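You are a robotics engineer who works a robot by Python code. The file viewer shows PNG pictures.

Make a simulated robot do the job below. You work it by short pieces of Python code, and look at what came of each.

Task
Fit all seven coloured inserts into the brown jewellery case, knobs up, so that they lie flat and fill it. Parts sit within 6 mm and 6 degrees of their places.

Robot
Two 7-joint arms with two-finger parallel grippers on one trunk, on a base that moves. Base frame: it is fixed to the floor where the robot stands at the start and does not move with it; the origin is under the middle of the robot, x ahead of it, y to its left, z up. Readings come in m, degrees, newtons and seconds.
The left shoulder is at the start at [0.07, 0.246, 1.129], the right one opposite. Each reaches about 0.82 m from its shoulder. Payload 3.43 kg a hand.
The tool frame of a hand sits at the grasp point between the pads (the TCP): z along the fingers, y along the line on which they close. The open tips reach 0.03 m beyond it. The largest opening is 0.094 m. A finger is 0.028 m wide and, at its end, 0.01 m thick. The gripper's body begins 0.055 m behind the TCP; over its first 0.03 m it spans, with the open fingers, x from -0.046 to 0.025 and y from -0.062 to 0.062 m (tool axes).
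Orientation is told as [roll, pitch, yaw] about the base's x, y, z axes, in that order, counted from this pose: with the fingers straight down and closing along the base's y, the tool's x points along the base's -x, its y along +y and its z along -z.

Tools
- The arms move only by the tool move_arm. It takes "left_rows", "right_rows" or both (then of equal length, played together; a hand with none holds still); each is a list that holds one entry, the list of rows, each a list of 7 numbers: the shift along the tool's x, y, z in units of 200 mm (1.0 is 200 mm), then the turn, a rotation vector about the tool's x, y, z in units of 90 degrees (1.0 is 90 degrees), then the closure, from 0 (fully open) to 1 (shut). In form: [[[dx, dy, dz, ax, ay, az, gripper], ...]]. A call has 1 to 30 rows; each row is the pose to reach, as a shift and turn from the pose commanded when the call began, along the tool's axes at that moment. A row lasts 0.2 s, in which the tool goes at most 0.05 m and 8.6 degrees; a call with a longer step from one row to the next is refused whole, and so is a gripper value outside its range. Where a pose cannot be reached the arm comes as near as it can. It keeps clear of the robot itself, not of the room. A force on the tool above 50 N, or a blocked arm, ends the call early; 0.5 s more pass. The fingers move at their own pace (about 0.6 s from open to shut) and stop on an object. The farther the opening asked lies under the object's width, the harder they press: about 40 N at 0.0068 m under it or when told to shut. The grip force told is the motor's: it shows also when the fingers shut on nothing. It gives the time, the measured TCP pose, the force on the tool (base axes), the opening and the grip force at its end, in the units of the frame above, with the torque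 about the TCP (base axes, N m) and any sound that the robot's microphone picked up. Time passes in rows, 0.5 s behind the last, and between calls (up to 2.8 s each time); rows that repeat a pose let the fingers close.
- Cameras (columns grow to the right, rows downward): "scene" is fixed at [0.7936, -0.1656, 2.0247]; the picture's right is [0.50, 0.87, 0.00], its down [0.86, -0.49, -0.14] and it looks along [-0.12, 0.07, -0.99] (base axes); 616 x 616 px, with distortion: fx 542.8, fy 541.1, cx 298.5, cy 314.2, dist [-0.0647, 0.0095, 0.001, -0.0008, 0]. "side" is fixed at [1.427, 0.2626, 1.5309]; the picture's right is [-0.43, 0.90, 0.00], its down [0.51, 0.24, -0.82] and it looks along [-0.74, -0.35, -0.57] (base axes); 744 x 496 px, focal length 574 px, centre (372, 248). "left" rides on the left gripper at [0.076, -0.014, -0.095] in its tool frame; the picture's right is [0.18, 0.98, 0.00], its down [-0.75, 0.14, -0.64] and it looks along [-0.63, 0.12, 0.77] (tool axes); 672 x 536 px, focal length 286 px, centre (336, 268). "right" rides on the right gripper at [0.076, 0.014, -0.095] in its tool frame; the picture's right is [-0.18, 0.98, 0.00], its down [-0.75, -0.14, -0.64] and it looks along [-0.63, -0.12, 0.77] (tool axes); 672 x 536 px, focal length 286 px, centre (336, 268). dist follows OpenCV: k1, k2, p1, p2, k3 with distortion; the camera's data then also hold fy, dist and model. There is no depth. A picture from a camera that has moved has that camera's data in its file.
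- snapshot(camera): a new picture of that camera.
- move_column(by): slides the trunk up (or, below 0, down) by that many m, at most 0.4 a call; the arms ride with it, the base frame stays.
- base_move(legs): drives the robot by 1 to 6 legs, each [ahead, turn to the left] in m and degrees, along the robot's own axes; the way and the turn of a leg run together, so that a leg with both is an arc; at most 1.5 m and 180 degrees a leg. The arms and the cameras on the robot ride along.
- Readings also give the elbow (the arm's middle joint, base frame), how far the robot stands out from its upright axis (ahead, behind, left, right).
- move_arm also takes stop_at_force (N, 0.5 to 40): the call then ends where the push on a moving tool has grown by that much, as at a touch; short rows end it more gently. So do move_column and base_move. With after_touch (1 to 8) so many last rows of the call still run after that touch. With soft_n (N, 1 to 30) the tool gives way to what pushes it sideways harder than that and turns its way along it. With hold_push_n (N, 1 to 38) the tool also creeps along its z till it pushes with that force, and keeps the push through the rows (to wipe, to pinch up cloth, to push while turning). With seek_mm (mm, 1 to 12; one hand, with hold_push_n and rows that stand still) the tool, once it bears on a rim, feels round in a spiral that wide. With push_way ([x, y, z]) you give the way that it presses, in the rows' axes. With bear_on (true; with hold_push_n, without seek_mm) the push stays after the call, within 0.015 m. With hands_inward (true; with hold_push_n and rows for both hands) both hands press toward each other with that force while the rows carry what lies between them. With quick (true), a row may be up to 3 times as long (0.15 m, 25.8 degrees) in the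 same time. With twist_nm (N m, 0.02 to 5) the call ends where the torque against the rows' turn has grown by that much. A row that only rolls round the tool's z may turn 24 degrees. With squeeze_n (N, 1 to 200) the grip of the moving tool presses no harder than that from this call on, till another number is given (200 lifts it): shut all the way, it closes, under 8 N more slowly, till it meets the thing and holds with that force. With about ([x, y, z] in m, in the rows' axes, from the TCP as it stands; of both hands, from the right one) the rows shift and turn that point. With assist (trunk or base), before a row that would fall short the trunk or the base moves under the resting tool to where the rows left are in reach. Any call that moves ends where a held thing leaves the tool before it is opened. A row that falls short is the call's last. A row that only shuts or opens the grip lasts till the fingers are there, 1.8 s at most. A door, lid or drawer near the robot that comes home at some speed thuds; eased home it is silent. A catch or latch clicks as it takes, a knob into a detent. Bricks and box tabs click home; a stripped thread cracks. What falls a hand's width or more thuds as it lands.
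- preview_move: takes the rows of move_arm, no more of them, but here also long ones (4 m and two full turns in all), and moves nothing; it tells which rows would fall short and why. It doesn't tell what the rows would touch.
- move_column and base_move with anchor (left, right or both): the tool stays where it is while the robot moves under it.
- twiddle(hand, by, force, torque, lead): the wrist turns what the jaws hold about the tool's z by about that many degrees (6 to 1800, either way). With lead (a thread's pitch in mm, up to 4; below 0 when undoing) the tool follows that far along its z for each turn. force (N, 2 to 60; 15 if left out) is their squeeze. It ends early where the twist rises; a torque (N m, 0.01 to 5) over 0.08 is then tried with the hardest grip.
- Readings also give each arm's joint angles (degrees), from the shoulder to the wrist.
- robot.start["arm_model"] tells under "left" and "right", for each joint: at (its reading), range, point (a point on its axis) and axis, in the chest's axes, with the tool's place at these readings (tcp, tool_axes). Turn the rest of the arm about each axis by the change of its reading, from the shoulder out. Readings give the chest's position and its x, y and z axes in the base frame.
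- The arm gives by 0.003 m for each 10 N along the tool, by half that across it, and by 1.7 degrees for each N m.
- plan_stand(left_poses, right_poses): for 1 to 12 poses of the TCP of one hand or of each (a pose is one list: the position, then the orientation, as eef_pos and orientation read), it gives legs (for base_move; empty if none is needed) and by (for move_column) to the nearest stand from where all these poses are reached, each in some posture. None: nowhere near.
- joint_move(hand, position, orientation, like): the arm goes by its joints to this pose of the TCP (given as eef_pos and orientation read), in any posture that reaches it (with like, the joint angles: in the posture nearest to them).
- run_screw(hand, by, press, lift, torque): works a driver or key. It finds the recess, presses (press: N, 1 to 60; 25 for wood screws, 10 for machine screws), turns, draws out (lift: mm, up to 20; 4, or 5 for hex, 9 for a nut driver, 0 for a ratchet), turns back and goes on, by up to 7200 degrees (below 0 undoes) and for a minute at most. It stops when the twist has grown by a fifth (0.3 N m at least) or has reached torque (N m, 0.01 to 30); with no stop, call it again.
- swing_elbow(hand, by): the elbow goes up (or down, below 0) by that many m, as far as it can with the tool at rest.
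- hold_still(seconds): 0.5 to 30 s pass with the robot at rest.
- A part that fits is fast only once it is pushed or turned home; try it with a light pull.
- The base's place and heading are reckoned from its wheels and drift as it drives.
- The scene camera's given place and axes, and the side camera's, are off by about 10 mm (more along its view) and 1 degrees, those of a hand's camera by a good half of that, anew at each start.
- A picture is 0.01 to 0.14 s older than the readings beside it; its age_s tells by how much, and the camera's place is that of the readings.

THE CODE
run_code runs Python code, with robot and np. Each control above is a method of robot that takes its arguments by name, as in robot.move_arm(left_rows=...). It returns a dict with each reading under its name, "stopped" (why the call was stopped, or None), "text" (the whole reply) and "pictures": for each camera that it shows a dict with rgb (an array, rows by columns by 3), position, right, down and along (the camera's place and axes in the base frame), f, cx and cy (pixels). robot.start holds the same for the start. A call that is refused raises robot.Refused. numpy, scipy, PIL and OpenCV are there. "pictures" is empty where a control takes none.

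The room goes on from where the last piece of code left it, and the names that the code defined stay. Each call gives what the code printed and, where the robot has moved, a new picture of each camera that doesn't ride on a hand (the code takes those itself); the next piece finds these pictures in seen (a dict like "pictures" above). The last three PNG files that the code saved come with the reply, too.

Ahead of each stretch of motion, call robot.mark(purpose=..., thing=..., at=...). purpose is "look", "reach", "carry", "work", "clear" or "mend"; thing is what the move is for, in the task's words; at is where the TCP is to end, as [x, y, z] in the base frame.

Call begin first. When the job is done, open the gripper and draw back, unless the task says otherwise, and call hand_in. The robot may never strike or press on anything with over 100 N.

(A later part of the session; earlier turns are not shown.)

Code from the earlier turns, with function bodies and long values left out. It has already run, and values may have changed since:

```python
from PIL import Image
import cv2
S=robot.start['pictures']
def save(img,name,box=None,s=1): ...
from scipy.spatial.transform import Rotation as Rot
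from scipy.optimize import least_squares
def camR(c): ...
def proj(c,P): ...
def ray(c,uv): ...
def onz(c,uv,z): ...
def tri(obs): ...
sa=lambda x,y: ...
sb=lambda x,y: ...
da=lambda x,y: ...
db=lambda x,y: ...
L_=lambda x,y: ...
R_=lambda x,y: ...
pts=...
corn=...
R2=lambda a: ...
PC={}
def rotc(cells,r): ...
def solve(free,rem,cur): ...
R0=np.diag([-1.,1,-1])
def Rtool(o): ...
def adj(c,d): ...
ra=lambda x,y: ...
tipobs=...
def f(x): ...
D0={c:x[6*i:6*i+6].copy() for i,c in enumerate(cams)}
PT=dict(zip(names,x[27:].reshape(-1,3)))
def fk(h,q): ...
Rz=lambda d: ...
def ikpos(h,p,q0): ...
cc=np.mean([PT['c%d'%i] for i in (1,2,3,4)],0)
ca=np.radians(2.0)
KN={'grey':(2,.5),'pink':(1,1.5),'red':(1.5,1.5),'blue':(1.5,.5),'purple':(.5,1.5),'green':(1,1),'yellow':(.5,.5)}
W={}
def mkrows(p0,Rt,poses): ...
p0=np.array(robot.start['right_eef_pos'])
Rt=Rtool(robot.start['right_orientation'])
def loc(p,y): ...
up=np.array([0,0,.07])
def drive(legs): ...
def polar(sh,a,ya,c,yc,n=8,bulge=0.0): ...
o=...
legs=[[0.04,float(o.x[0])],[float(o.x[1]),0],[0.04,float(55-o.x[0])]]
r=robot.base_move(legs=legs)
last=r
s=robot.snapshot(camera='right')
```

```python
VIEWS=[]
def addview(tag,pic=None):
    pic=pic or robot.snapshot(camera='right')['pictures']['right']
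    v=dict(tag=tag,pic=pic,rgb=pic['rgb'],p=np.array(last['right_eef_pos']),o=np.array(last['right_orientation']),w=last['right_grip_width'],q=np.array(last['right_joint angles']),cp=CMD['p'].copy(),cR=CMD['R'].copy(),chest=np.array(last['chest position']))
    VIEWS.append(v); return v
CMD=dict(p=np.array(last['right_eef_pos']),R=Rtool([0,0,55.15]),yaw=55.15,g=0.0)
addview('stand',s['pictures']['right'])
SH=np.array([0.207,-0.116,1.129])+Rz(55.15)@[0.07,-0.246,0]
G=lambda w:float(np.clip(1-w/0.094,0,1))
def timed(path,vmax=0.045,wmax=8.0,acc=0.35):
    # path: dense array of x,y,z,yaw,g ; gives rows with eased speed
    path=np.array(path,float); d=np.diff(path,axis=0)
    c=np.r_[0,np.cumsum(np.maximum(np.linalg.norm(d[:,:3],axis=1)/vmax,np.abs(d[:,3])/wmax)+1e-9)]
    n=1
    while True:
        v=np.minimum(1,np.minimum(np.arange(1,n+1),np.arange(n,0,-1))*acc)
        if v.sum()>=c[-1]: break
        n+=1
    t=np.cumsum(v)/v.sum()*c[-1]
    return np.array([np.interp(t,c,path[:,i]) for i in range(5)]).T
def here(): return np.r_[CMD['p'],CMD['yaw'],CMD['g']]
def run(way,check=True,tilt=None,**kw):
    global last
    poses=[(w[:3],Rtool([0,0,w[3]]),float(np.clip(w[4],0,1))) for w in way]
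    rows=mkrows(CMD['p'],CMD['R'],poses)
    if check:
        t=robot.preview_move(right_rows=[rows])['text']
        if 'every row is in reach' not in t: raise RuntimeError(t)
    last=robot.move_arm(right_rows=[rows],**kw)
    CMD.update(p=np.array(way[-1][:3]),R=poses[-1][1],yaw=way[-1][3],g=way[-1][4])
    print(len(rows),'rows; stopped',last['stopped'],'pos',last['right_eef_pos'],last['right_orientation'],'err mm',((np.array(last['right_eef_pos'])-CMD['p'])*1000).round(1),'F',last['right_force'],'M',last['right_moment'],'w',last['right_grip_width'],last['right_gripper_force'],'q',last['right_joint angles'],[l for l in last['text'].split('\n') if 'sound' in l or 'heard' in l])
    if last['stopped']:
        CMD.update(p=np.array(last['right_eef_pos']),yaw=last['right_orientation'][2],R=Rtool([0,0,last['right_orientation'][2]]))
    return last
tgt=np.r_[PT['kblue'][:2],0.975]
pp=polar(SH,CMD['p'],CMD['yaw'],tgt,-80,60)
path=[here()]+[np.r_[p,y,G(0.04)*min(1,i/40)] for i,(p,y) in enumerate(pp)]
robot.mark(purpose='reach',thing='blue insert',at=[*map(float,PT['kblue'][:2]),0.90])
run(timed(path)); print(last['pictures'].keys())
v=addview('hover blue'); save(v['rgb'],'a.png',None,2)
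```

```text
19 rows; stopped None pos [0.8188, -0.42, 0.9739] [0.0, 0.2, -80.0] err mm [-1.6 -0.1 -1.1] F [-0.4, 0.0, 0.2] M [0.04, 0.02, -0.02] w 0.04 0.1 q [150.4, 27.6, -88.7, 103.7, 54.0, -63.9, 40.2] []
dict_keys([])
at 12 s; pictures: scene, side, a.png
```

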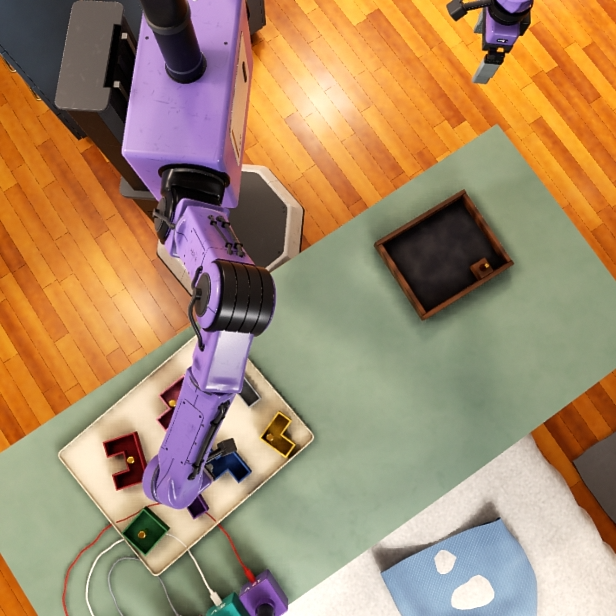

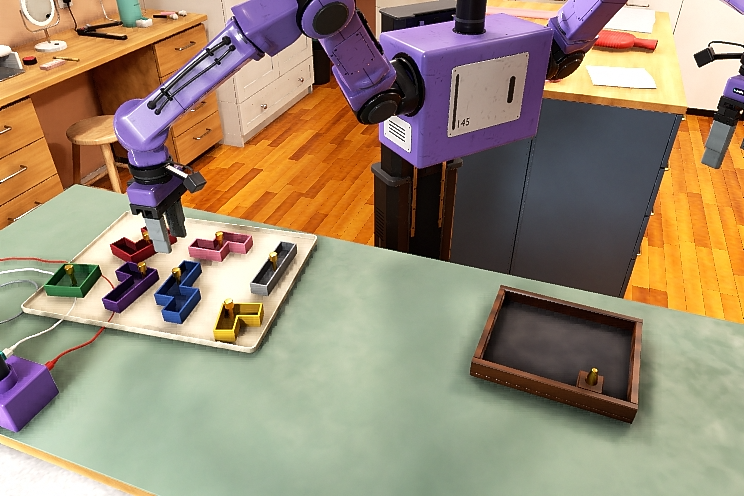

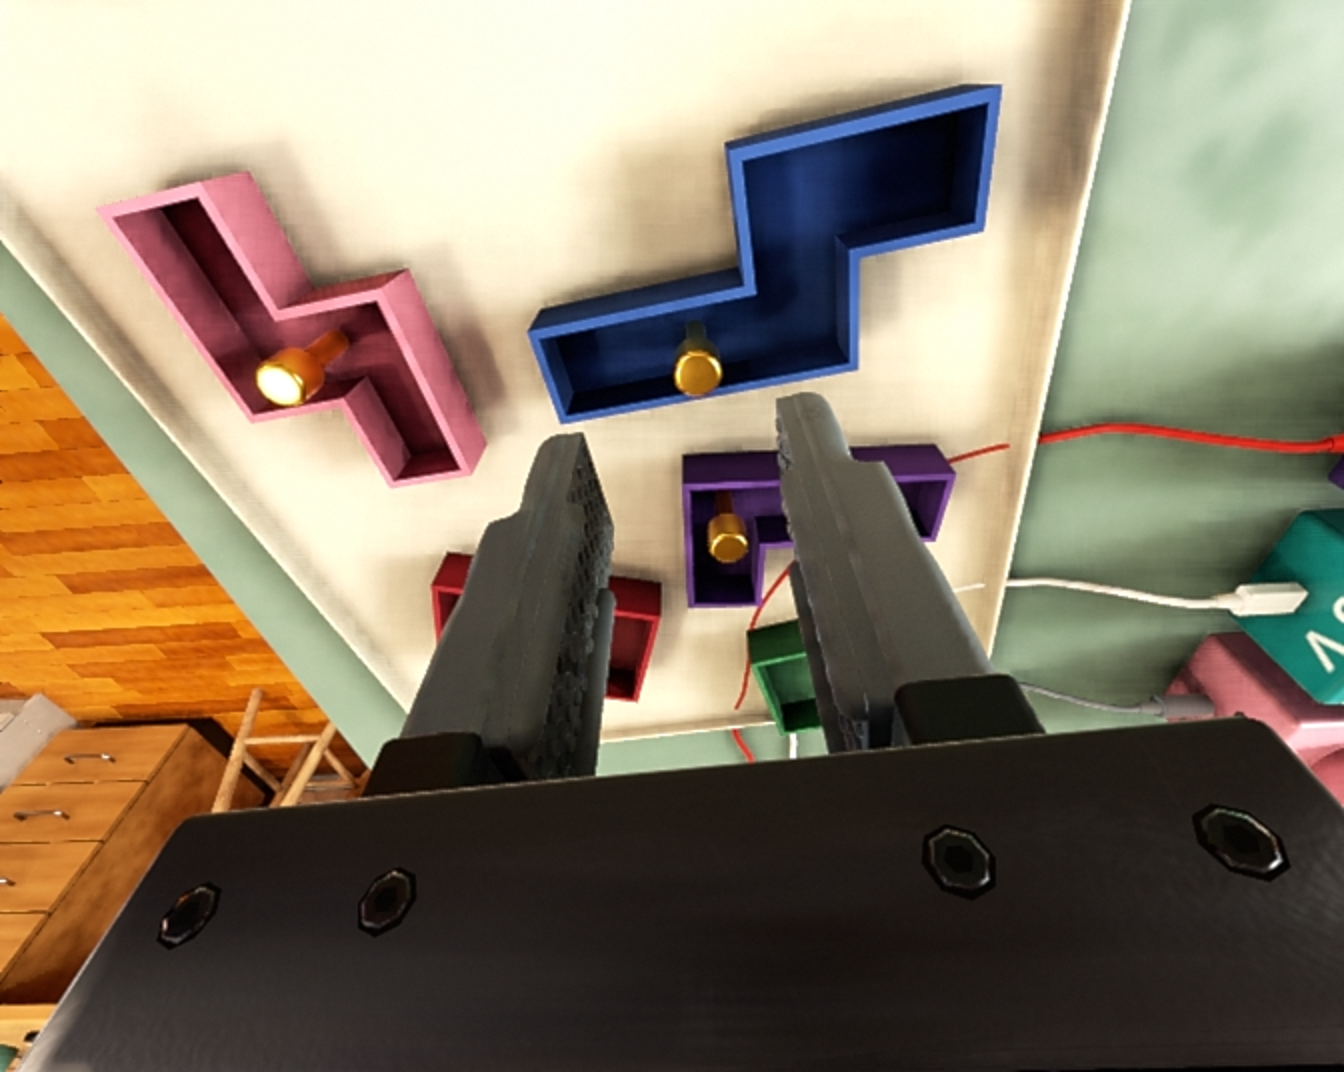

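```python
from scipy.ndimage import map_coordinates, gaussian_filter1d
# nominal hand-eye
HEp=np.array([0.076,0.014,-0.095]); HER=camR(dict(right=[-0.1818,0.9833,0],down=[-0.7535,-0.1393,-0.6425],along=[-0.6318,-0.1168,0.7663]))
rv=lambda r:cv2.Rodrigues(np.array(r,float))[0]
rz=lambda a:np.array([[np.cos(a),-np.sin(a),0],[np.sin(a),np.cos(a),0],[0,0,1]])
for v in VIEWS:
    R=Rtool(v['o']);print((v['pic']['position']-v['p'])@R, Rot.from_matrix(camR(v['pic'])@R@HER.T).as_rotvec(degrees=True))
PAR={};PRI={}
def par(k,val,sd,mean=None):
    PAR[k]=np.atleast_1d(np.array(val,float)).copy(); PRI[k]=(PAR[k].copy() if mean is None else np.array(mean,float),np.ones(len(PAR[k]))*np.array(sd,float))
csd=np.array([.007,.007,.015,.012,.012,.012])
for c in ['scene','side']: par(c,D0[c],csd,np.zeros(6))
par('left',D0['left'],csd*.6,np.zeros(6));par('he',D0['right'],csd*.6,np.zeros(6))
par('fs',[0],[0.005])
par('drift',[0,0,0],[.006,.006,.015])
par('tip',[.026,.0134,.001],[.01,.002,.002])
par('dim',[.036,.004,.003,.022],[.002,.003,.002,.01]) # pitch,gap,wall,height
par('knob',[.02,.007],[.01,.003])  # above rim, radius
par('ztray',[.869],[.02])
for k in PC: par('T'+k,[*PT['k'+k][:2],PC[k]['a']],[.05,.05,.3])
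par('case',[*cc[:2],ca,.876],[.05,.05,.3,.02])
par('cdim',[.092,.110,.010,.032,.025],[.01,.01,.005,.02,.02]) # inner half x,y, wall, outer height, post tip above rim
def toolpose(v,P):
    d=P['n'+v['tag']]; return v['p']+d[:3], rv(d[3:])@Rtool_c(v)
def Rtool_c(v):
    if 'Rm' not in v: v['Rm']=Rtool(v['o'])
    return v['Rm']
def getcam(v,P):
    if 'fixed' in v:
        c=S[v['fixed']];d=P[v['fixed']]
        if 'Rc' not in v: v['Rc']=camR(c)
        pos=c['position']+d[:3]@v['Rc'];R=rv(d[3:])@v['Rc'];K=(c['f'],c.get('fy',c['f']),c['cx'],c['cy'],c.get('dist'))
    else:
        p,Rt=toolpose(v,P);d=P['he']
        pos=p+Rt@(HEp+d[:3]@HER);R=rv(d[3:])@HER@Rt.T;f_=285.7*(1+P['fs'][0]);K=(f_,f_,336,268,None)
    if v.get('old'):
        d=P['drift'];Q=rz(d[2]);c0=np.array([.207,-.116,0]);pos=Q@(pos-c0)+c0+[d[0],d[1],0];R=R@Q.T
    return pos,R,K
def pj(cam,X):
    pos,R,(fx,fy,cx,cy,dist)=cam;q=(np.atleast_2d(X)-pos)@R.T;x=q[:,0]/q[:,2];y=q[:,1]/q[:,2]
    if dist is not None:
        k1,k2,p1,p2,k3=dist;r2=x*x+y*y;k=1+k1*r2+k2*r2*r2
        x,y=x*k+2*p1*x*y+p2*(r2+2*x*x),y*k+p1*(r2+2*y*y)+2*p2*x*y
    return np.c_[fx*x+cx,fy*y+cy]
def cdict(cam):
    pos,R,K=cam;c=dict(position=pos,right=R[0],down=R[1],along=R[2],f=K[0],fy=K[1],cx=K[2],cy=K[3])
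    if K[4] is not None:c['dist']=K[4]
    return c
for k in PC:
    n=PC[k]['n'].astype(float);e=np.roll(n,-1,0)-n;e/=np.linalg.norm(e,axis=1)[:,None];nin=np.c_[-e[:,1],e[:,0]]
    PC[k]['in']=nin+np.roll(nin,1,0)
def localverts(k,P):
    if k=='case':
        a,b,t,h,ph=P['cdim'];s=np.array([[-1,-1],[1,-1],[1,1],[-1,1.]]);o=s*[a+t,b+t];i=s*[a,b];p=P['dim'][0];z=np.zeros(4)
        return np.vstack([np.c_[o,z],np.c_[i,z],np.c_[o,z-h],[2*p,1.5*p,ph]])
    p,g,t,h=P['dim'];b=(PC[k]['n']-KN[k])*p;o=b+PC[k]['in']*g/2;i=o+PC[k]['in']*t;z=np.zeros(len(o))
    return np.vstack([np.c_[o,z],np.c_[i,z],np.c_[o,z-h],[0,0,P['knob'][0]]])
def objpose(o,v,P):
    d=P[o]
    if o.startswith('case'): return np.array([d[0],d[1],d[3]]),rz(d[2])
    if o[0]=='T': return np.array([d[0],d[1],P['ztray'][0]]),rz(d[2])
    if o[0]=='C': return np.array([d[0],d[1],P['zcase'][0]]),rz(d[2])
    if o[0]=='H':
        p,Rt=toolpose(v,P);Rw=Rt@R0; return p+Rw@d[:3],Rw@rv([d[4],d[5],0])@rz(d[3])
kind=lambda o:'case' if o.startswith('case') else o[1:].rstrip('0123456789')
def verts(o,v,P):
    p,R=objpose(o,v,P);return localverts(kind(o),P)@R.T+p
def resid(v,P):
    cam=getcam(v,P);r=[]
    for o,(idx,uv,sd) in v.get('pts',{}).items(): r.append(((pj(cam,verts(o,v,P)[idx])-uv)/sd).ravel())
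    for o,E in v.get('edges',{}).items():
        V=verts(o,v,P);X=V[E['i']]*(1-E['s'])[:,None]+V[E['j']]*E['s'][:,None]
        r.append(((pj(cam,X)-E['uv'])*E['n']).sum(1)/E['sd'])
    for hv,sx,sy,uv in v.get('tips',[]):
        hv=hv or v;p,Rt=toolpose(hv,P);tz,tw,to=P['tip'];X=p+Rt@[sx*tw,sy*(hv['w']/2+to),tz]
        if hv.get('old'):
            d=P['drift'];c0=np.array([.207,-.116,0]);X=rz(d[2])@(X-c0)+c0+[d[0],d[1],0]
        r.append((pj(cam,X)[0]-uv)/.7)
    return np.concatenate(r) if r else np.zeros(0)
class Track(dict):
    def __init__(s,d): super().__init__(d); s.used=set()
    def __getitem__(s,k): s.used.add(k); return dict.__getitem__(s,k)
def BA(views,keys=None,it=8,show=()):
    dep=[]
    for v in views:
        T=Track(PAR);resid(v,T);dep.append(T.used)
    keys=[k for k in (keys or PAR) if any(k in d for d in dep)]
    off=np.r_[0,np.cumsum([len(PAR[k]) for k in keys])];N=off[-1]
    for _ in range(it):
        H=np.zeros((N,N));g=np.zeros(N)
        for a,k in enumerate(keys):
            m,sd=PRI[k];ix=np.arange(off[a],off[a+1]);H[ix,ix]+=1/sd**2;g[ix]+=(PAR[k]-m)/sd**2
        for v,d in zip(views,dep):
            r=resid(v,PAR);J=np.zeros((len(r),N))
            for a,k in enumerate(keys):
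                if k in d:
                    for i in range(len(PAR[k])):
                        PAR[k][i]+=1e-6;J[:,off[a]+i]=(resid(v,PAR)-r)/1e-6;PAR[k][i]-=1e-6
            w=1/(1+(r/1.0)**2);H+=J.T@(J*w[:,None]);g+=J.T@(w*r)
        dx=-np.linalg.solve(H,g)
        for a,k in enumerate(keys): PAR[k]+=dx[off[a]:off[a+1]]
        if np.abs(dx).max()<1e-5: break
    sd=np.sqrt(np.diag(np.linalg.inv(H)))
    for a,k in enumerate(keys):
        if show=='all' or k in show: print(k,PAR[k],'+-',sd[off[a]:off[a+1]])
def regview(v): par('n'+v['tag'],np.zeros(6),[.0005]*3+[.002]*3)
def setpts(v,o,d,f,sd=.7):
    v.setdefault('pts',{})[o]=(np.array(list(d)),np.array([f(*q)[1] for q in d.values()]),sd)
vsc=dict(tag='scene',fixed='scene',old=True,rgb=S['scene']['rgb']);vsd=dict(tag='side',fixed='side',old=True,rgb=S['side']['rgb']);vl=dict(tag='left',fixed='left',old=True,rgb=S['left']['rgb'])
vr0=dict(tag='r0',old=True,rgb=S['right']['rgb'],p=np.array(robot.start['right_eef_pos']),o=np.array(robot.start['right_orientation']),w=.0938)
v1,v2=VIEWS
for v in (vr0,v1,v2): regview(v)
VV={'scene':vsc,'side':vsd,'left':vl,'right':vr0};acc={}
mp={'g1':('Tgrey',0),'g2':('Tgrey',1),'g3':('Tgrey',2),'g4':('Tgrey',3),'c1':('case',0),'c4':('case',1),'c3':('case',2),'c2':('case',3),'post':('case',-1),'y1':('Tyellow',1),'y2':('Tyellow',0),'y3':('Tyellow',2)}
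mp.update({'k'+k:('T'+k,-1) for k in PC})
for n_,(o,i) in mp.items():
    for c,uv in pts[n_]: acc.setdefault((c,o),{})[i]=uv
for k in PC:
    for i,q in enumerate(corn[k]): acc[('scene','T'+k)][i]=sa(*q)[1]
for (c,o),d in acc.items(): setpts(VV[c],o,d,lambda x,y:(0,(x,y)),1.0)
setpts(v1,'case',{0:(925,156),1:(664,416),2:(872,589),3:(1116,436),-1:(860,549)},R_,1.0)
setpts(v2,'Tblue',{0:(527,331),1:(560,424),2:(858,369),3:(860,257),4:(985,231),5:(1002,86),6:(727,151),7:(742,288),-1:(698,373)},R_)
setpts(v2,'Tpink',{0:(96,209),1:(251,422),2:(341,405),3:(391,487),4:(472,474),5:(381,290),6:(281,311),7:(201,183),23:(247,171),21:(408,269),20:(487,443),-1:(281,384)},R_)
setpts(v2,'Tpurple',{0:(682,484),1:(688,607),2:(759,605),5:(956,473),4:(936,541),-1:(728,546)},R_)
vr0['tips']=[(None,sx,sy,uv) for h,c,sx,sy,uv in tipobs if c=='right']
vsd['tips']=[(vr0,sx,sy,uv) for h,c,sx,sy,uv in tipobs if c=='side' and h=='right']
v2['tips']=[(None,1,-1,np.array([582,433])/2),(None,1,1,np.array([777,399])/2),(None,-1,-1,np.array([613,527])/2)]
ALL=[vsc,vsd,vl,vr0,v1,v2]
BA(ALL,it=40,show='all')
for v in ALL: print(v['tag'],np.sqrt(np.mean(resid(v,PAR)**2)))
def edgelist(o):
    n=4 if kind(o)=='case' else len(PC[kind(o)]['n'])
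    return [(l*n+i,l*n+(i+1)%n,l) for l in range(3) for i in range(n)]
def overlay(v,objs,name,s=2,box=None,extra=()):
    im=cv2.resize(np.ascontiguousarray(v['rgb']),None,fx=s,fy=s,interpolation=cv2.INTER_CUBIC);cam=getcam(v,PAR)
    ip=lambda u:tuple(np.round((u*s-.5)*16).astype(int).tolist())
    for o in objs:
        V=verts(o,v,PAR)
        if ((V-cam[0])@cam[1][2]).min()<.02: continue
        U=pj(cam,V)
        for i,j,l in edgelist(o):
            if l<2: cv2.line(im,ip(U[i]),ip(U[j]),(0,255,255),1,cv2.LINE_AA,4)
        cv2.circle(im,ip(U[-1]),32,(255,0,0),1,cv2.LINE_AA,4)
        if o in v.get('edges',{}):
            for u in v['edges'][o]['uv']: cv2.circle(im,ip(u),16,(255,255,0),-1,cv2.LINE_AA,4)
    for X in extra:
        U=pj(cam,X)
        for i in range(len(U)): cv2.line(im,ip(U[i-1]),ip(U[i]),(255,0,255),1,cv2.LINE_AA,4)
    if box: im=im[box[1]*s:box[3]*s,box[0]*s:box[2]*s]
    Image.fromarray(im).save(name)
overlay(v2,['T'+k for k in PC],'a.png');overlay(v1,['case'],'b.png',4,(310,50,590,320))
save(v2['rgb'],'c.png',(100,130,420,300),5)
```

```text
[ 0.0778  0.0131 -0.0948] [ 0.0079  0.0392 -0.1375]
[ 0.0742  0.0151 -0.095 ] [-0.0217  0.2197 -0.0683]
scene [-0.0019  0.0006 -0.0182  0.0032  0.0085  0.0034] +- [0.0056 0.0057 0.005  0.0049 0.0046 0.0037]
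side [-0.0002  0.0015  0.0049  0.0115 -0.0019 -0.008 ] +- [0.0047 0.0049 0.0053 0.0039 0.0041 0.003 ]
left [-0.0016  0.0078  0.0069  0.0081 -0.0038  0.0033] +- [0.0026 0.0031 0.0033 0.0059 0.0043 0.0039]
he [-0.0026 -0.0031  0.0133 -0.0091  0.0075 -0.0016] +- [0.0004 0.0023 0.0028 0.0029 0.0029 0.0023]
fs [0.0009] +- [0.0038]
drift [ 0.0036  0.0021 -0.0053] +- [0.0021 0.0024 0.0037]
tip [0.028  0.0133 0.0012] +- [0.0036 0.0002 0.0003]
dim [0.036  0.002  0.003  0.0233] +- [0.0002 0.0003 0.002  0.0007]
knob [0.0188 0.007 ] +- [0.0005 0.003 ]
ztray [0.8698] +- [0.0037]
Tgrey [ 0.7086 -0.2854  0.1543] +- [0.001  0.001  0.0095]
Tpink [ 0.6924 -0.424   0.174 ] +- [0.0009 0.0009 0.0049]
Tred [ 0.7519 -0.5583 -0.2044] +- [0.0012 0.0015 0.0159]
Tblue [ 0.8227 -0.4221  0.1836] +- [0.0006 0.0009 0.0041]
Tpurple [ 0.8355 -0.4919  0.0355] +- [0.0007 0.0012 0.0061]
Tgreen [ 0.8971 -0.6085  0.3292] +- [0.0014 0.002  0.0289]
Tyellow [ 0.8551 -0.2806  0.4274] +- [0.001  0.0011 0.0141]
case [0.7015 0.2498 0.0324 0.875 ] +- [0.0014 0.0021 0.0039 0.004 ]
cdim [0.0907 0.11   0.0097 0.032  0.0243] +- [0.0041 0.0041 0.0041 0.02   0.0015]
nr0 [-0.0001  0.      0.0001  0.0002 -0.0002  0.0002] +- [0.0005 0.0005 0.0005 0.0019 0.0019 0.0019]
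nstand [-0.0001 -0.0001 -0.0001 -0.0009  0.0003  0.0001] +- [0.0005 0.0005 0.0005 0.0019 0.0019 0.0019]
nhover blue [ 0.      0.0001 -0.0001 -0.0001  0.0004 -0.0004] +- [0.0005 0.0005 0.0005 0.0019 0.0018 0.0019]
scene 0.6066665017319908
side 0.3886598563703924
left 1.5741406110937108
r0 0.8190010239407814
stand 0.3135551359316189
hover blue 0.7700473297706991
at 12 s; pictures: a.png, b.png, c.png
```

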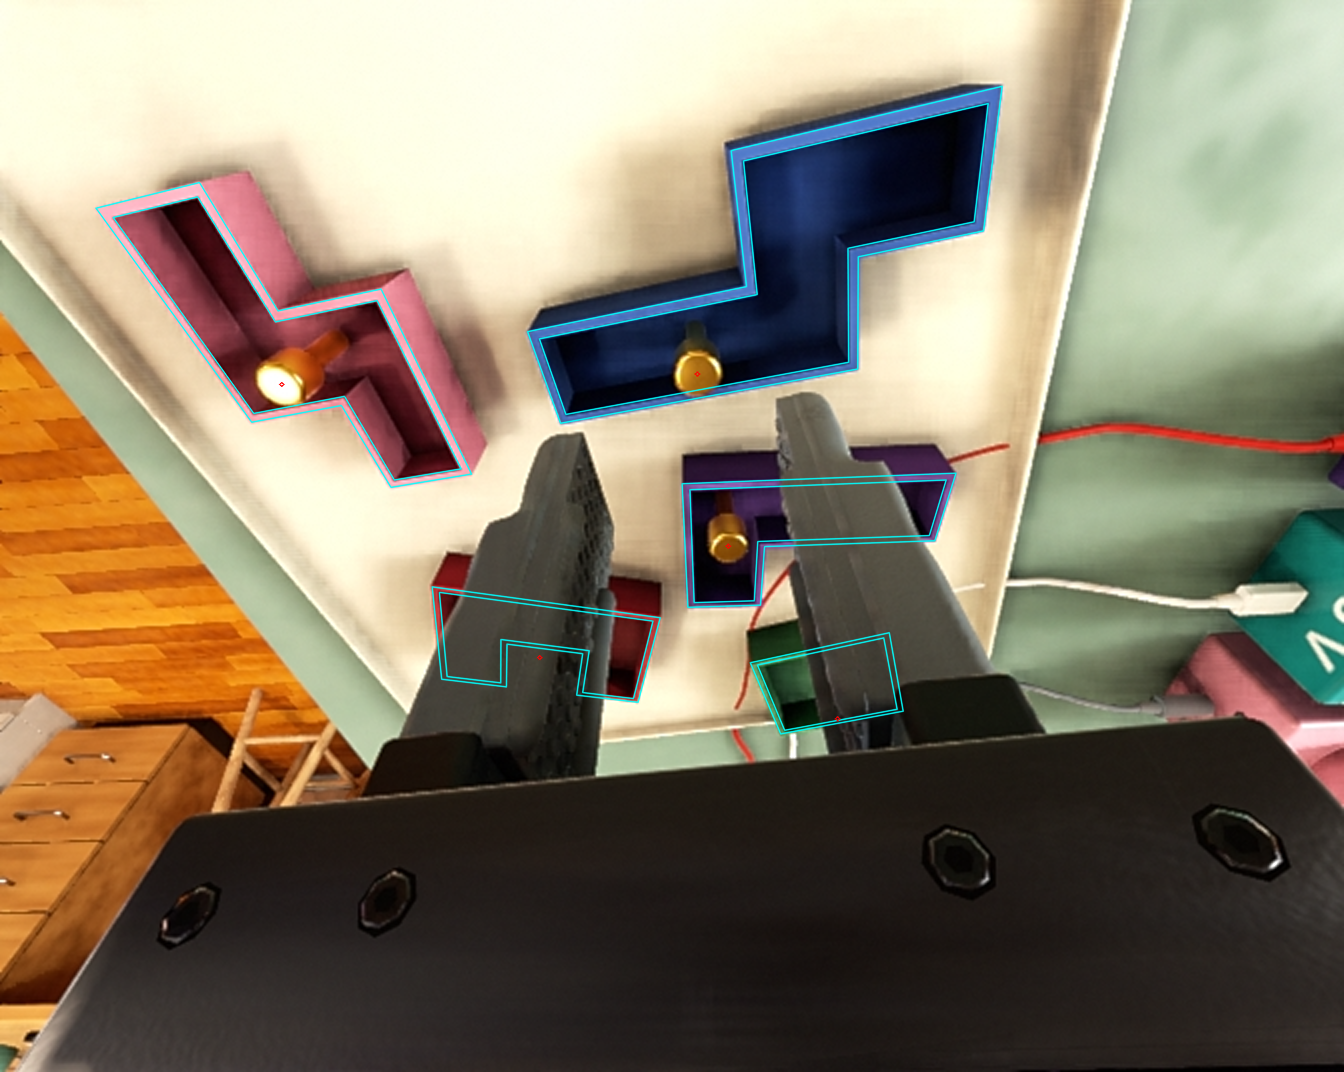

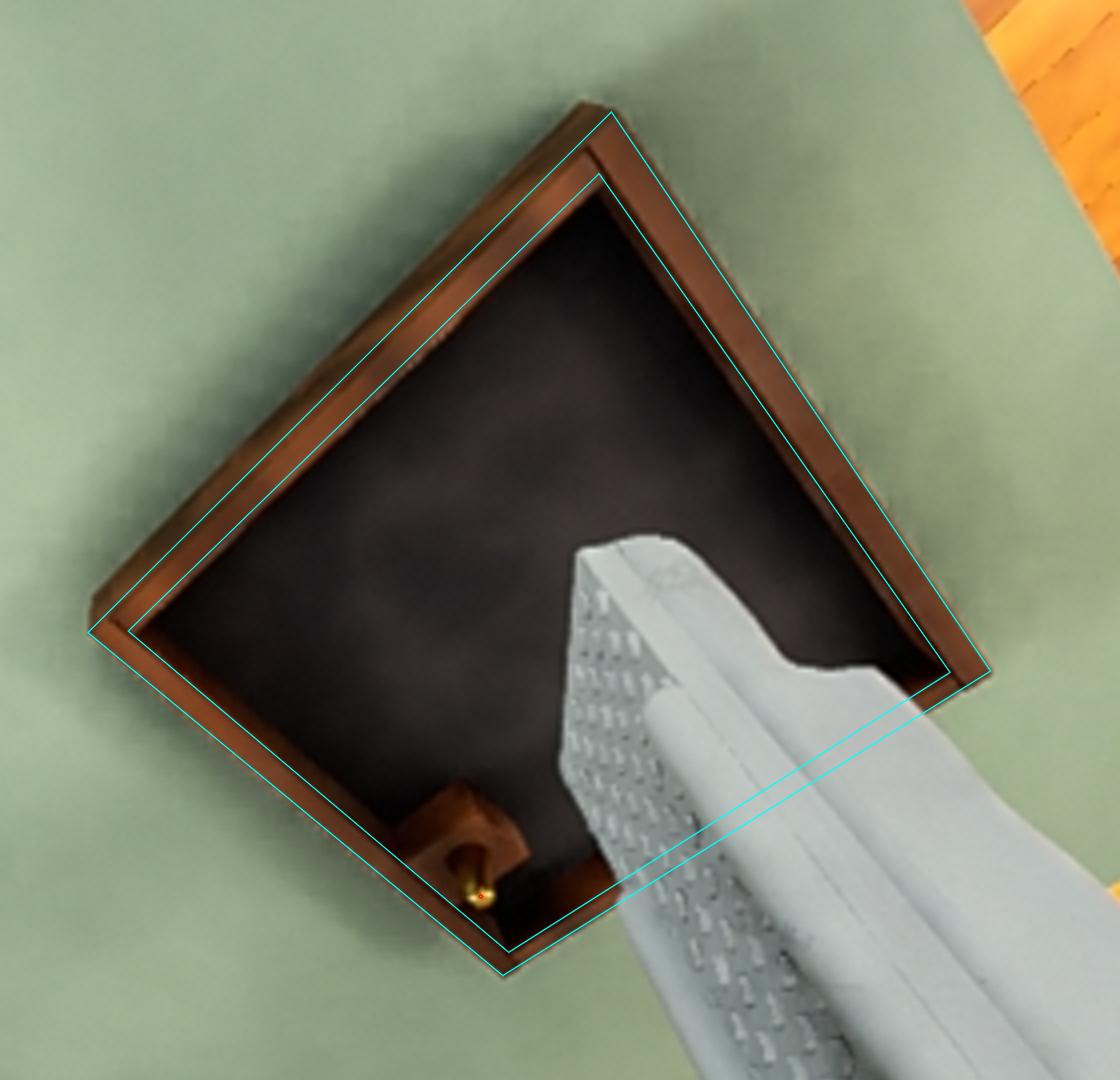

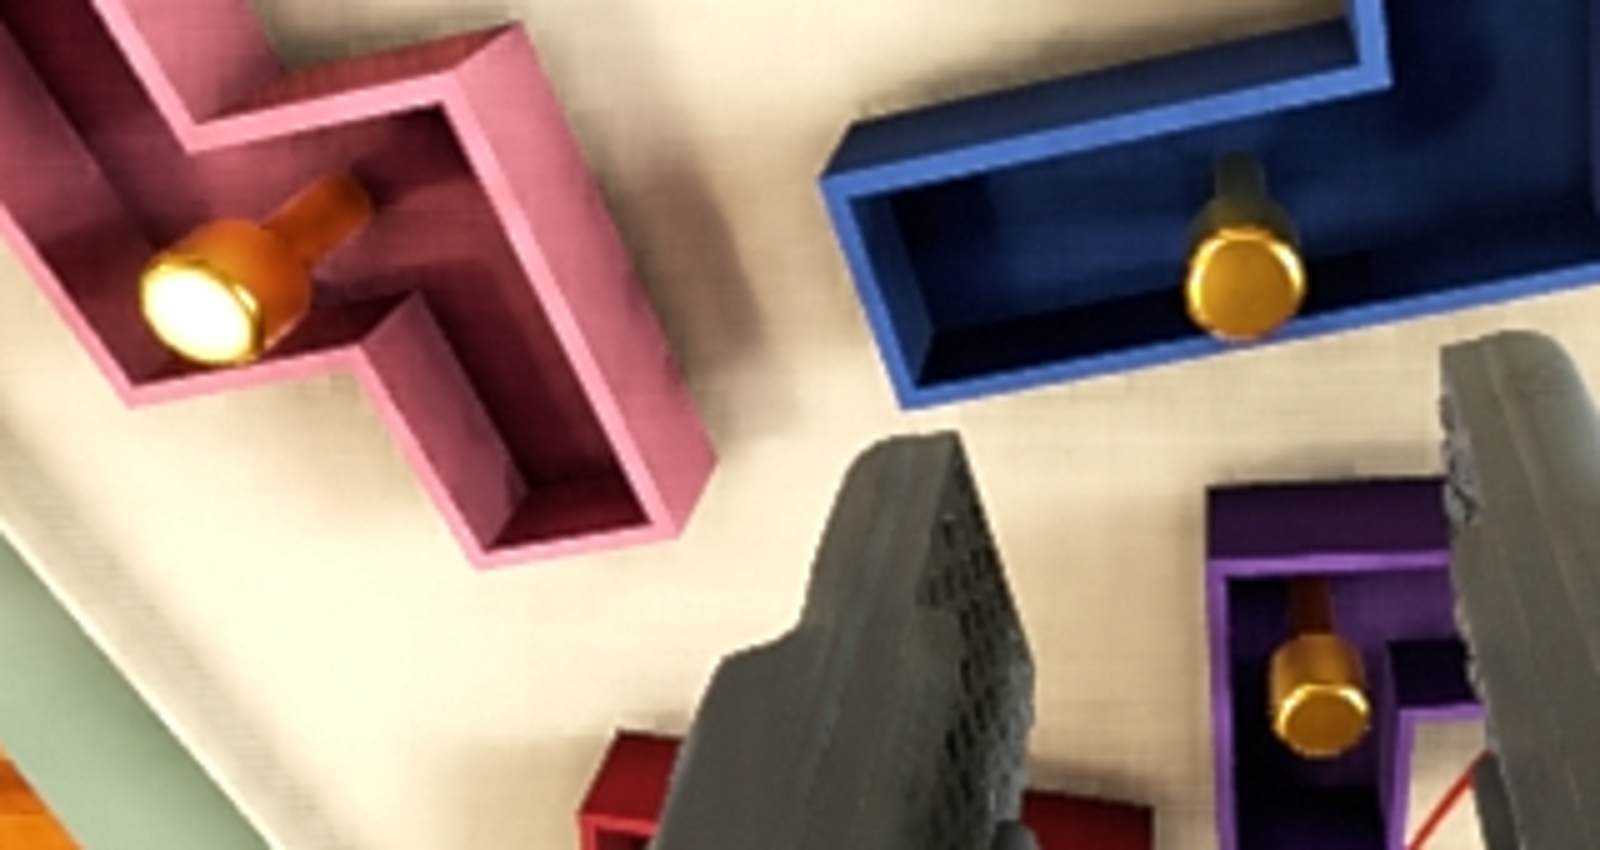

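```python
def boxes(v,objs,P):
    B=[]
    for o in objs:
        p,R=objpose(o,v,P);k=kind(o);pt,g,t,h=P['dim']
        if k=='case':
            a,b,t,h,ph=P['cdim'];e=.0003
            for lo,hi in [((-a-t,-b-t),(-a,b+t)),((a,-b-t),(a+t,b+t)),((-a-t,-b-t),(a+t,-b)),((-a-t,b),(a+t,b+t))]:
                B.append((p,R,np.r_[lo,-h]+e,np.r_[hi,0]-e,o))
            B.append((p,R,np.array([1.5*pt-.002,pt-.002,-h]),np.array([a+.001,2*pt+.002,.001]),None))
            B.append((p,R,np.array([2*pt-.009,1.5*pt-.009,0]),np.array([2*pt+.009,1.5*pt+.009,ph+.003]),None))
        else:
            cs=PC[k]['cells']
            for c in cs:
                for d in [(1,0),(0,1)]:
                    c2=(c[0]+d[0],c[1]+d[1])
                    if c2 in cs: B.append((p,R,np.r_[(np.array(c)-KN[k])*pt+g/2+.0002,-h],np.r_[(np.array(c2)+1-KN[k])*pt-g/2-.0002,-.0002],o))
            B.append((p,R,np.array([-.0085,-.0085,0]),np.array([.0085,.0085,P['knob'][0]+.002]),None))
    if 'fixed' not in v:
        p,R=toolpose(v,P);w=v['w']/2;tz=P['tip'][0]
        for s in (-1,1):
            for (x,y1,z) in [(.016,.0135,tz+.002),(.021,.020,tz-.019)]:
                ys=sorted([s*(w-.002),s*(w+y1)]);B.append((p,R,np.array([-x,ys[0],-.06]),np.array([x,ys[1],z]),None))
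    return B
def occl(B,X,C,own,m=.0012):
    occ=np.zeros(len(X),bool)
    for p,R,lo,hi,o in B:
        if o is not None and o!=own: lo=lo-m;hi=hi+np.array([m,m,0])
        a=(X-p)@R;d=(C-p)@R-a;d=np.where(abs(d)<1e-9,1e-9,d)
        t1=(lo-a)/d;t2=(hi-a)/d;tn=np.minimum(t1,t2).max(1);tf=np.maximum(t1,t2).min(1)
        occ|=(tf>np.maximum(tn,0))&(tn<1)
    return occ
def measure(v,objs,allobjs=None,rad=2.0,step=5,sd=.5,layers=(0,1,2),thr=6):
    P=PAR;cam=getcam(v,P);B=boxes(v,allobjs or objs,P);img=v['rgb'].astype(float);Hh,Ww=img.shape[:2]
    v.setdefault('edges',{})
    for o in objs:
        V=verts(o,v,P);out={k:[] for k in ('i','j','s','uv','n','l')}
        for i,j,l in edgelist(o):
            if l not in layers: continue
            if ((V[[i,j]]-cam[0])@cam[1][2]).min()<.01: continue
            U=pj(cam,V[[i,j]]);Lp=np.linalg.norm(U[1]-U[0]);L3=np.linalg.norm(V[i]-V[j])
            if Lp<9: continue
            m=max(.004/L3,3/Lp);s=np.linspace(m,1-m,int(np.clip(Lp/step,2,L3/.002)));X=V[i]*(1-s)[:,None]+V[j]*s[:,None]
            uv=pj(cam,X);t=(U[1]-U[0])/Lp;n=np.array([-t[1],t[0]])
            ok=(uv[:,0]>6)&(uv[:,0]<Ww-6)&(uv[:,1]>6)&(uv[:,1]<Hh-6)&~occl(B,X,cam[0],o)
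            if 'fixed' not in v: ok&=uv[:,1]<412-0.094*uv[:,0]
            e=V[j]-V[i];nout=np.array([e[1],-e[0],0])/L3;facing=(cam[0]-V[i])@nout
            h=P['cdim'][3] if kind(o)=='case' else P['dim'][3]
            wid=np.abs((pj(cam,X+[0,0,h if l==2 else -h])-uv)@n)
            if l==2: ok&=(facing>0)&(wid>3)
            if l==0 and facing>0: ok&=wid>3
            if l==1 and facing<0: ok&=wid>2.5
            if l==1: ok&=np.abs((pj(cam,X+nout*(.01 if kind(o)=='case' else .003))-uv)@n)>2.5
            if not ok.any(): continue
            s,uv=s[ok],uv[ok];ds=np.arange(-rad-2,rad+2.01,.25)
            Q=uv[:,None,None,:]+ds[None,:,None,None]*n+np.array([-2,-1,0,1,2.])[None,None,:,None]*t-.5
            pr=np.stack([map_coordinates(img[...,c],[Q[...,1],Q[...,0]],order=1,mode='nearest').mean(2) for c in range(3)],-1)
            gv=gaussian_filter1d(pr,2.0,axis=1,order=1,mode='nearest')*4;g=np.linalg.norm(gv,axis=2)
            sgn=np.sign((pj(cam,X[:1]+nout*.001)[0]-pj(cam,X[:1])[0])@n)
            if l==1 and kind(o)!='case': g=g*(gv.sum(2)*sgn>0)
            for a in range(len(s)):
                pk=[b for b in range(1,len(ds)-1) if abs(ds[b])<=rad and g[a,b]>=g[a,b-1] and g[a,b]>g[a,b+1] and g[a,b]>thr]
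                if not pk: continue
                b=max(pk,key=lambda b:np.sqrt(g[a,b])*np.exp(-.5*(ds[b]/rad)**2))
                dd=ds[b]+.25*.5*(g[a,b-1]-g[a,b+1])/(g[a,b-1]-2*g[a,b]+g[a,b+1])
                for k_,val in zip(('i','j','s','uv','n','l'),(i,j,s[a],uv[a]+dd*n,n*sgn,l)): out[k_].append(val)
        if len(out['s'])>3: v['edges'][o]={**{k:np.array(x) for k,x in out.items()},'sd':sd}
        else: v['edges'].pop(o,None)
def report(v,objs=None):
    cam=getcam(v,PAR)
    for o,E in v['edges'].items():
        if objs and o not in objs: continue
        V=verts(o,v,PAR);X=V[E['i']]*(1-E['s'])[:,None]+V[E['j']]*E['s'][:,None];r=((E['uv']-pj(cam,X))*E['n']).sum(1)
        print(v['tag'],o,len(r),'mad %.2f'%np.median(abs(r)),{int(i):round(float(np.median(r[E['i']==i])),2) for i in np.unique(E['i'])})
TT=['T'+k for k in PC]
for it in range(3):
    measure(v2,TT);measure(vr0,TT,rad=1.5,sd=1.);measure(v1,['case'],sd=1.,layers=(0,2))
    BA(ALL,it=6,show='all' if it==2 else ())
report(v2);report(v1)
overlay(v2,TT,'a.png')
```

```text
scene [-0.0028 -0.0008 -0.0179  0.0037  0.0071  0.0042] +- [0.0054 0.0055 0.0047 0.0048 0.0044 0.0031]
side [ 0.      0.0008  0.005   0.012  -0.0027 -0.0058] +- [0.0045 0.0048 0.0047 0.0038 0.0039 0.0027]
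left [-0.0012  0.0075  0.0056  0.0078 -0.0055  0.004 ] +- [0.0024 0.003  0.0032 0.0058 0.004  0.0036]
he [-0.0028 -0.0031  0.0147 -0.011   0.0058 -0.0012] +- [0.0003 0.0023 0.0028 0.0017 0.0023 0.002 ]
fs [-0.0036] +- [0.0021]
drift [ 0.0036  0.0008 -0.0046] +- [0.0018 0.0019 0.0028]
tip [0.0283 0.0132 0.001 ] +- [0.0035 0.0002 0.0003]
dim [0.0357 0.0012 0.0031 0.0233] +- [0.0001 0.0001 0.     0.0002]
knob [0.0181 0.007 ] +- [0.0004 0.003 ]
ztray [0.8699] +- [0.0036]
Tgrey [ 0.7082 -0.2839  0.1546] +- [0.0008 0.0008 0.008 ]
Tpink [ 0.6926 -0.4242  0.1743] +- [0.0007 0.0008 0.003 ]
Tred [ 0.7522 -0.5571 -0.2049] +- [0.0007 0.0012 0.0062]
Tblue [ 0.8228 -0.4222  0.1875] +- [0.0005 0.0008 0.0029]
Tpurple [ 0.8357 -0.4919  0.0387] +- [0.0006 0.001  0.0043]
Tgreen [ 0.8973 -0.609   0.3332] +- [0.0008 0.0014 0.0081]
Tyellow [ 0.8549 -0.2803  0.4269] +- [0.0009 0.0009 0.0128]
case [0.7002 0.2499 0.0325 0.8754] +- [0.0012 0.0018 0.0032 0.0039]
cdim [0.091  0.11   0.0097 0.0265 0.0244] +- [0.0041 0.0041 0.0041 0.0011 0.0015]
nr0 [-0.0001  0.      0.0001  0.0009  0.0003  0.    ] +- [0.0005 0.0005 0.0005 0.0017 0.0016 0.0019]
nstand [-0.     -0.     -0.0001 -0.0006  0.0004  0.0001] +- [0.0005 0.0005 0.0005 0.0019 0.0019 0.0019]
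nhover blue [-0.      0.     -0.0001 -0.0004  0.0011  0.    ] +- [0.0005 0.0005 0.0005 0.0016 0.0016 0.0017]
hover blue Tpink 236 mad 0.11 {0: 0.01, 1: 0.06, 2: 0.03, 3: 0.08, 4: 0.11, 5: 0.21, 6: 0.11, 7: 0.1, 8: 0.01, 9: 0.0, 10: 0.07, 11: -0.02, 12: -0.24, 13: -0.01, 14: -0.26, 15: -0.27, 20: 0.18, 21: 0.07, 22: 0.28}
hover blue Tred 25 mad 0.08 {5: -0.25, 6: -0.03, 7: 0.05, 14: 0.03, 23: 0.12}
hover blue Tblue 280 mad 0.07 {0: 0.04, 1: -0.04, 2: -0.06, 3: -0.12, 4: -0.13, 5: 0.07, 7: 0.07, 8: 0.24, 9: 0.03, 10: 0.3, 11: 0.04, 12: 0.14, 13: -0.02, 14: 0.02, 15: -0.06, 21: -0.08, 23: -0.0}
hover blue Tpurple 56 mad 0.18 {0: 0.02, 1: -0.13, 2: -0.18, 3: 0.49, 5: -0.01, 8: 0.29, 9: 0.33, 11: 0.19, 17: -0.25}
hover blue Tgreen 28 mad 0.15 {0: -0.06, 1: -1.04, 3: 0.08, 4: 0.11, 11: -0.31}
stand case 123 mad 0.12 {0: -0.05, 1: 0.02, 2: 0.1, 3: 0.08, 8: 0.02}
at 12 s; pictures: a.png
```

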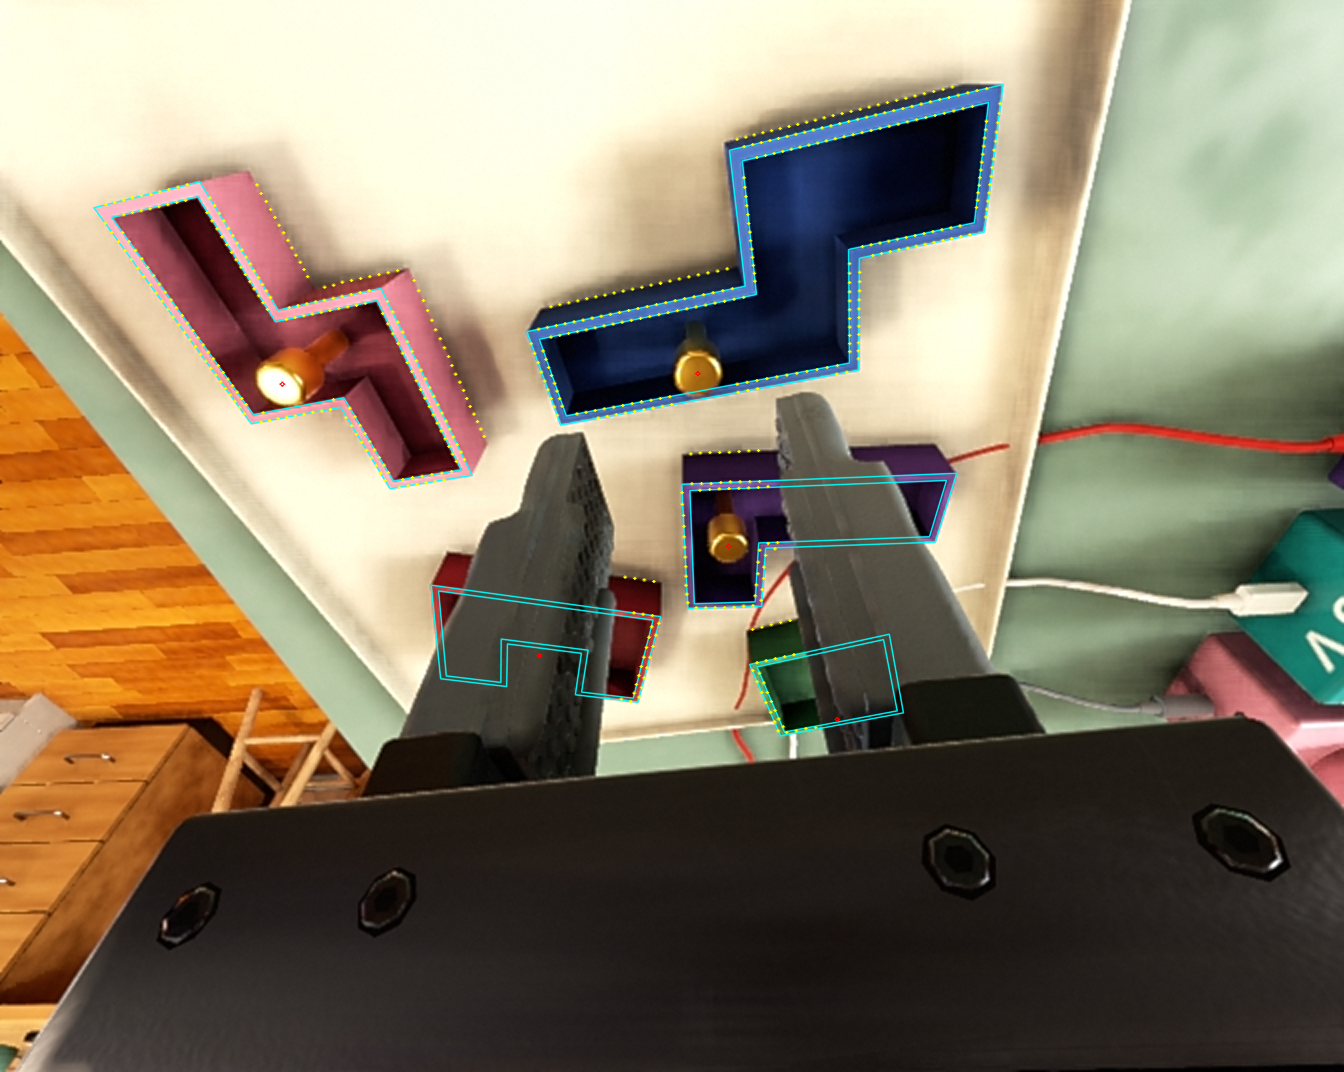

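```python
def est(v):
    p,R=toolpose(v,PAR);e=Rot.from_matrix(R@R0).as_euler('xyz',degrees=True);return p,e
def line(a,c,n=30): return [a+(c-a)*s for s in np.linspace(0,1,n)]
p,e=est(v2);print(p,e)
goal=np.r_[PAR['Tblue'][:2],PAR['ztray'][0]+PAR['tip'][0]+.0035]
c=np.r_[CMD['p']+goal-p,np.degrees(PAR['Tblue'][2])-90,G(.028)]
run(timed(line(here(),c),vmax=.025))
v3=addview('at blue');regview(v3)
def localize(v,objs,allobjs=None,keys=(),rads=(4,2.5,1.5)):
    for rad in rads:
        measure(v,objs,allobjs,rad=rad,sd=.5*max(1,rad/2));BA([v],['n'+v['tag']]+list(keys),it=6)
localize(v3,TT)
ALL.append(v3);BA(ALL,show=('he','fs','tip','dim','ztray','Tblue','nat blue','nhover blue'));report(v3)
overlay(v3,TT,'a.png')
p,R=toolpose(v3,PAR);print('knob in tool',(objpose('Tblue',v3,PAR)[0]-p)@R)
```

```text
[ 0.8188 -0.42    0.9738] [ -0.064    0.1895 -79.9983]
5 rows; stopped None pos [0.8241, -0.4227, 0.9015] [0.0, 0.0, -79.4] err mm [-0.2 -0.6 -1.4] F [0.3, -0.4, -0.2] M [0.03, -0.02, -0.02] w 0.0292 0.0 q [148.3, 36.4, -82.7, 102.6, 53.9, -52.8, 34.5] []
he [-0.0028 -0.003   0.0146 -0.0117  0.0062 -0.0011] +- [0.0003 0.0023 0.0027 0.0013 0.002  0.0019]
fs [-0.0035] +- [0.0013]
tip [0.0283 0.0132 0.001 ] +- [0.0035 0.0002 0.0003]
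dim [0.0358 0.0012 0.0031 0.0236] +- [0.0001 0.     0.     0.0001]
ztray [0.8697] +- [0.0035]
Tblue [ 0.8231 -0.4225  0.1882] +- [0.0004 0.0007 0.0026]
nhover blue [ 0.0002 -0.0003 -0.0002 -0.0008  0.0004  0.0008] +- [0.0004 0.0004 0.0004 0.0013 0.0013 0.0013]
nat blue [-0.0003  0.0003  0.0001  0.0009  0.0007 -0.0009] +- [0.0004 0.0004 0.0004 0.0013 0.0013 0.0013]
at blue Tpink 194 mad 0.10 {1: 0.09, 2: -0.07, 3: 0.12, 4: 0.13, 5: 0.06, 6: -0.05, 9: 0.1, 10: 0.05, 11: 0.05, 12: -0.26, 13: -0.04, 14: -0.39, 20: 0.13, 21: 0.1, 22: 0.14}
at blue Tred 4 mad 0.08 {0: 0.08, 7: 0.21, 23: -0.0}
at blue Tblue 335 mad 0.07 {0: 0.01, 1: -0.1, 2: -0.09, 3: -0.1, 4: -0.16, 5: -0.03, 6: 0.11, 7: 0.03, 8: 0.19, 9: 0.13, 10: 0.19, 11: 0.08, 12: 0.24, 13: 0.01, 14: 0.05, 15: 0.01, 21: 0.01, 22: -0.05, 23: 0.0}
at blue Tpurple 73 mad 0.25 {0: -0.02, 1: -0.04, 2: -0.21, 4: -0.27, 5: 0.04, 8: 0.58, 10: 0.7, 11: 0.45, 17: -0.35}
at blue Tgreen 4 mad 0.06 {11: -0.06}
knob in tool [ 0.0001 -0.0008  0.0319]
at 14 s; pictures: scene, side, a.png
```

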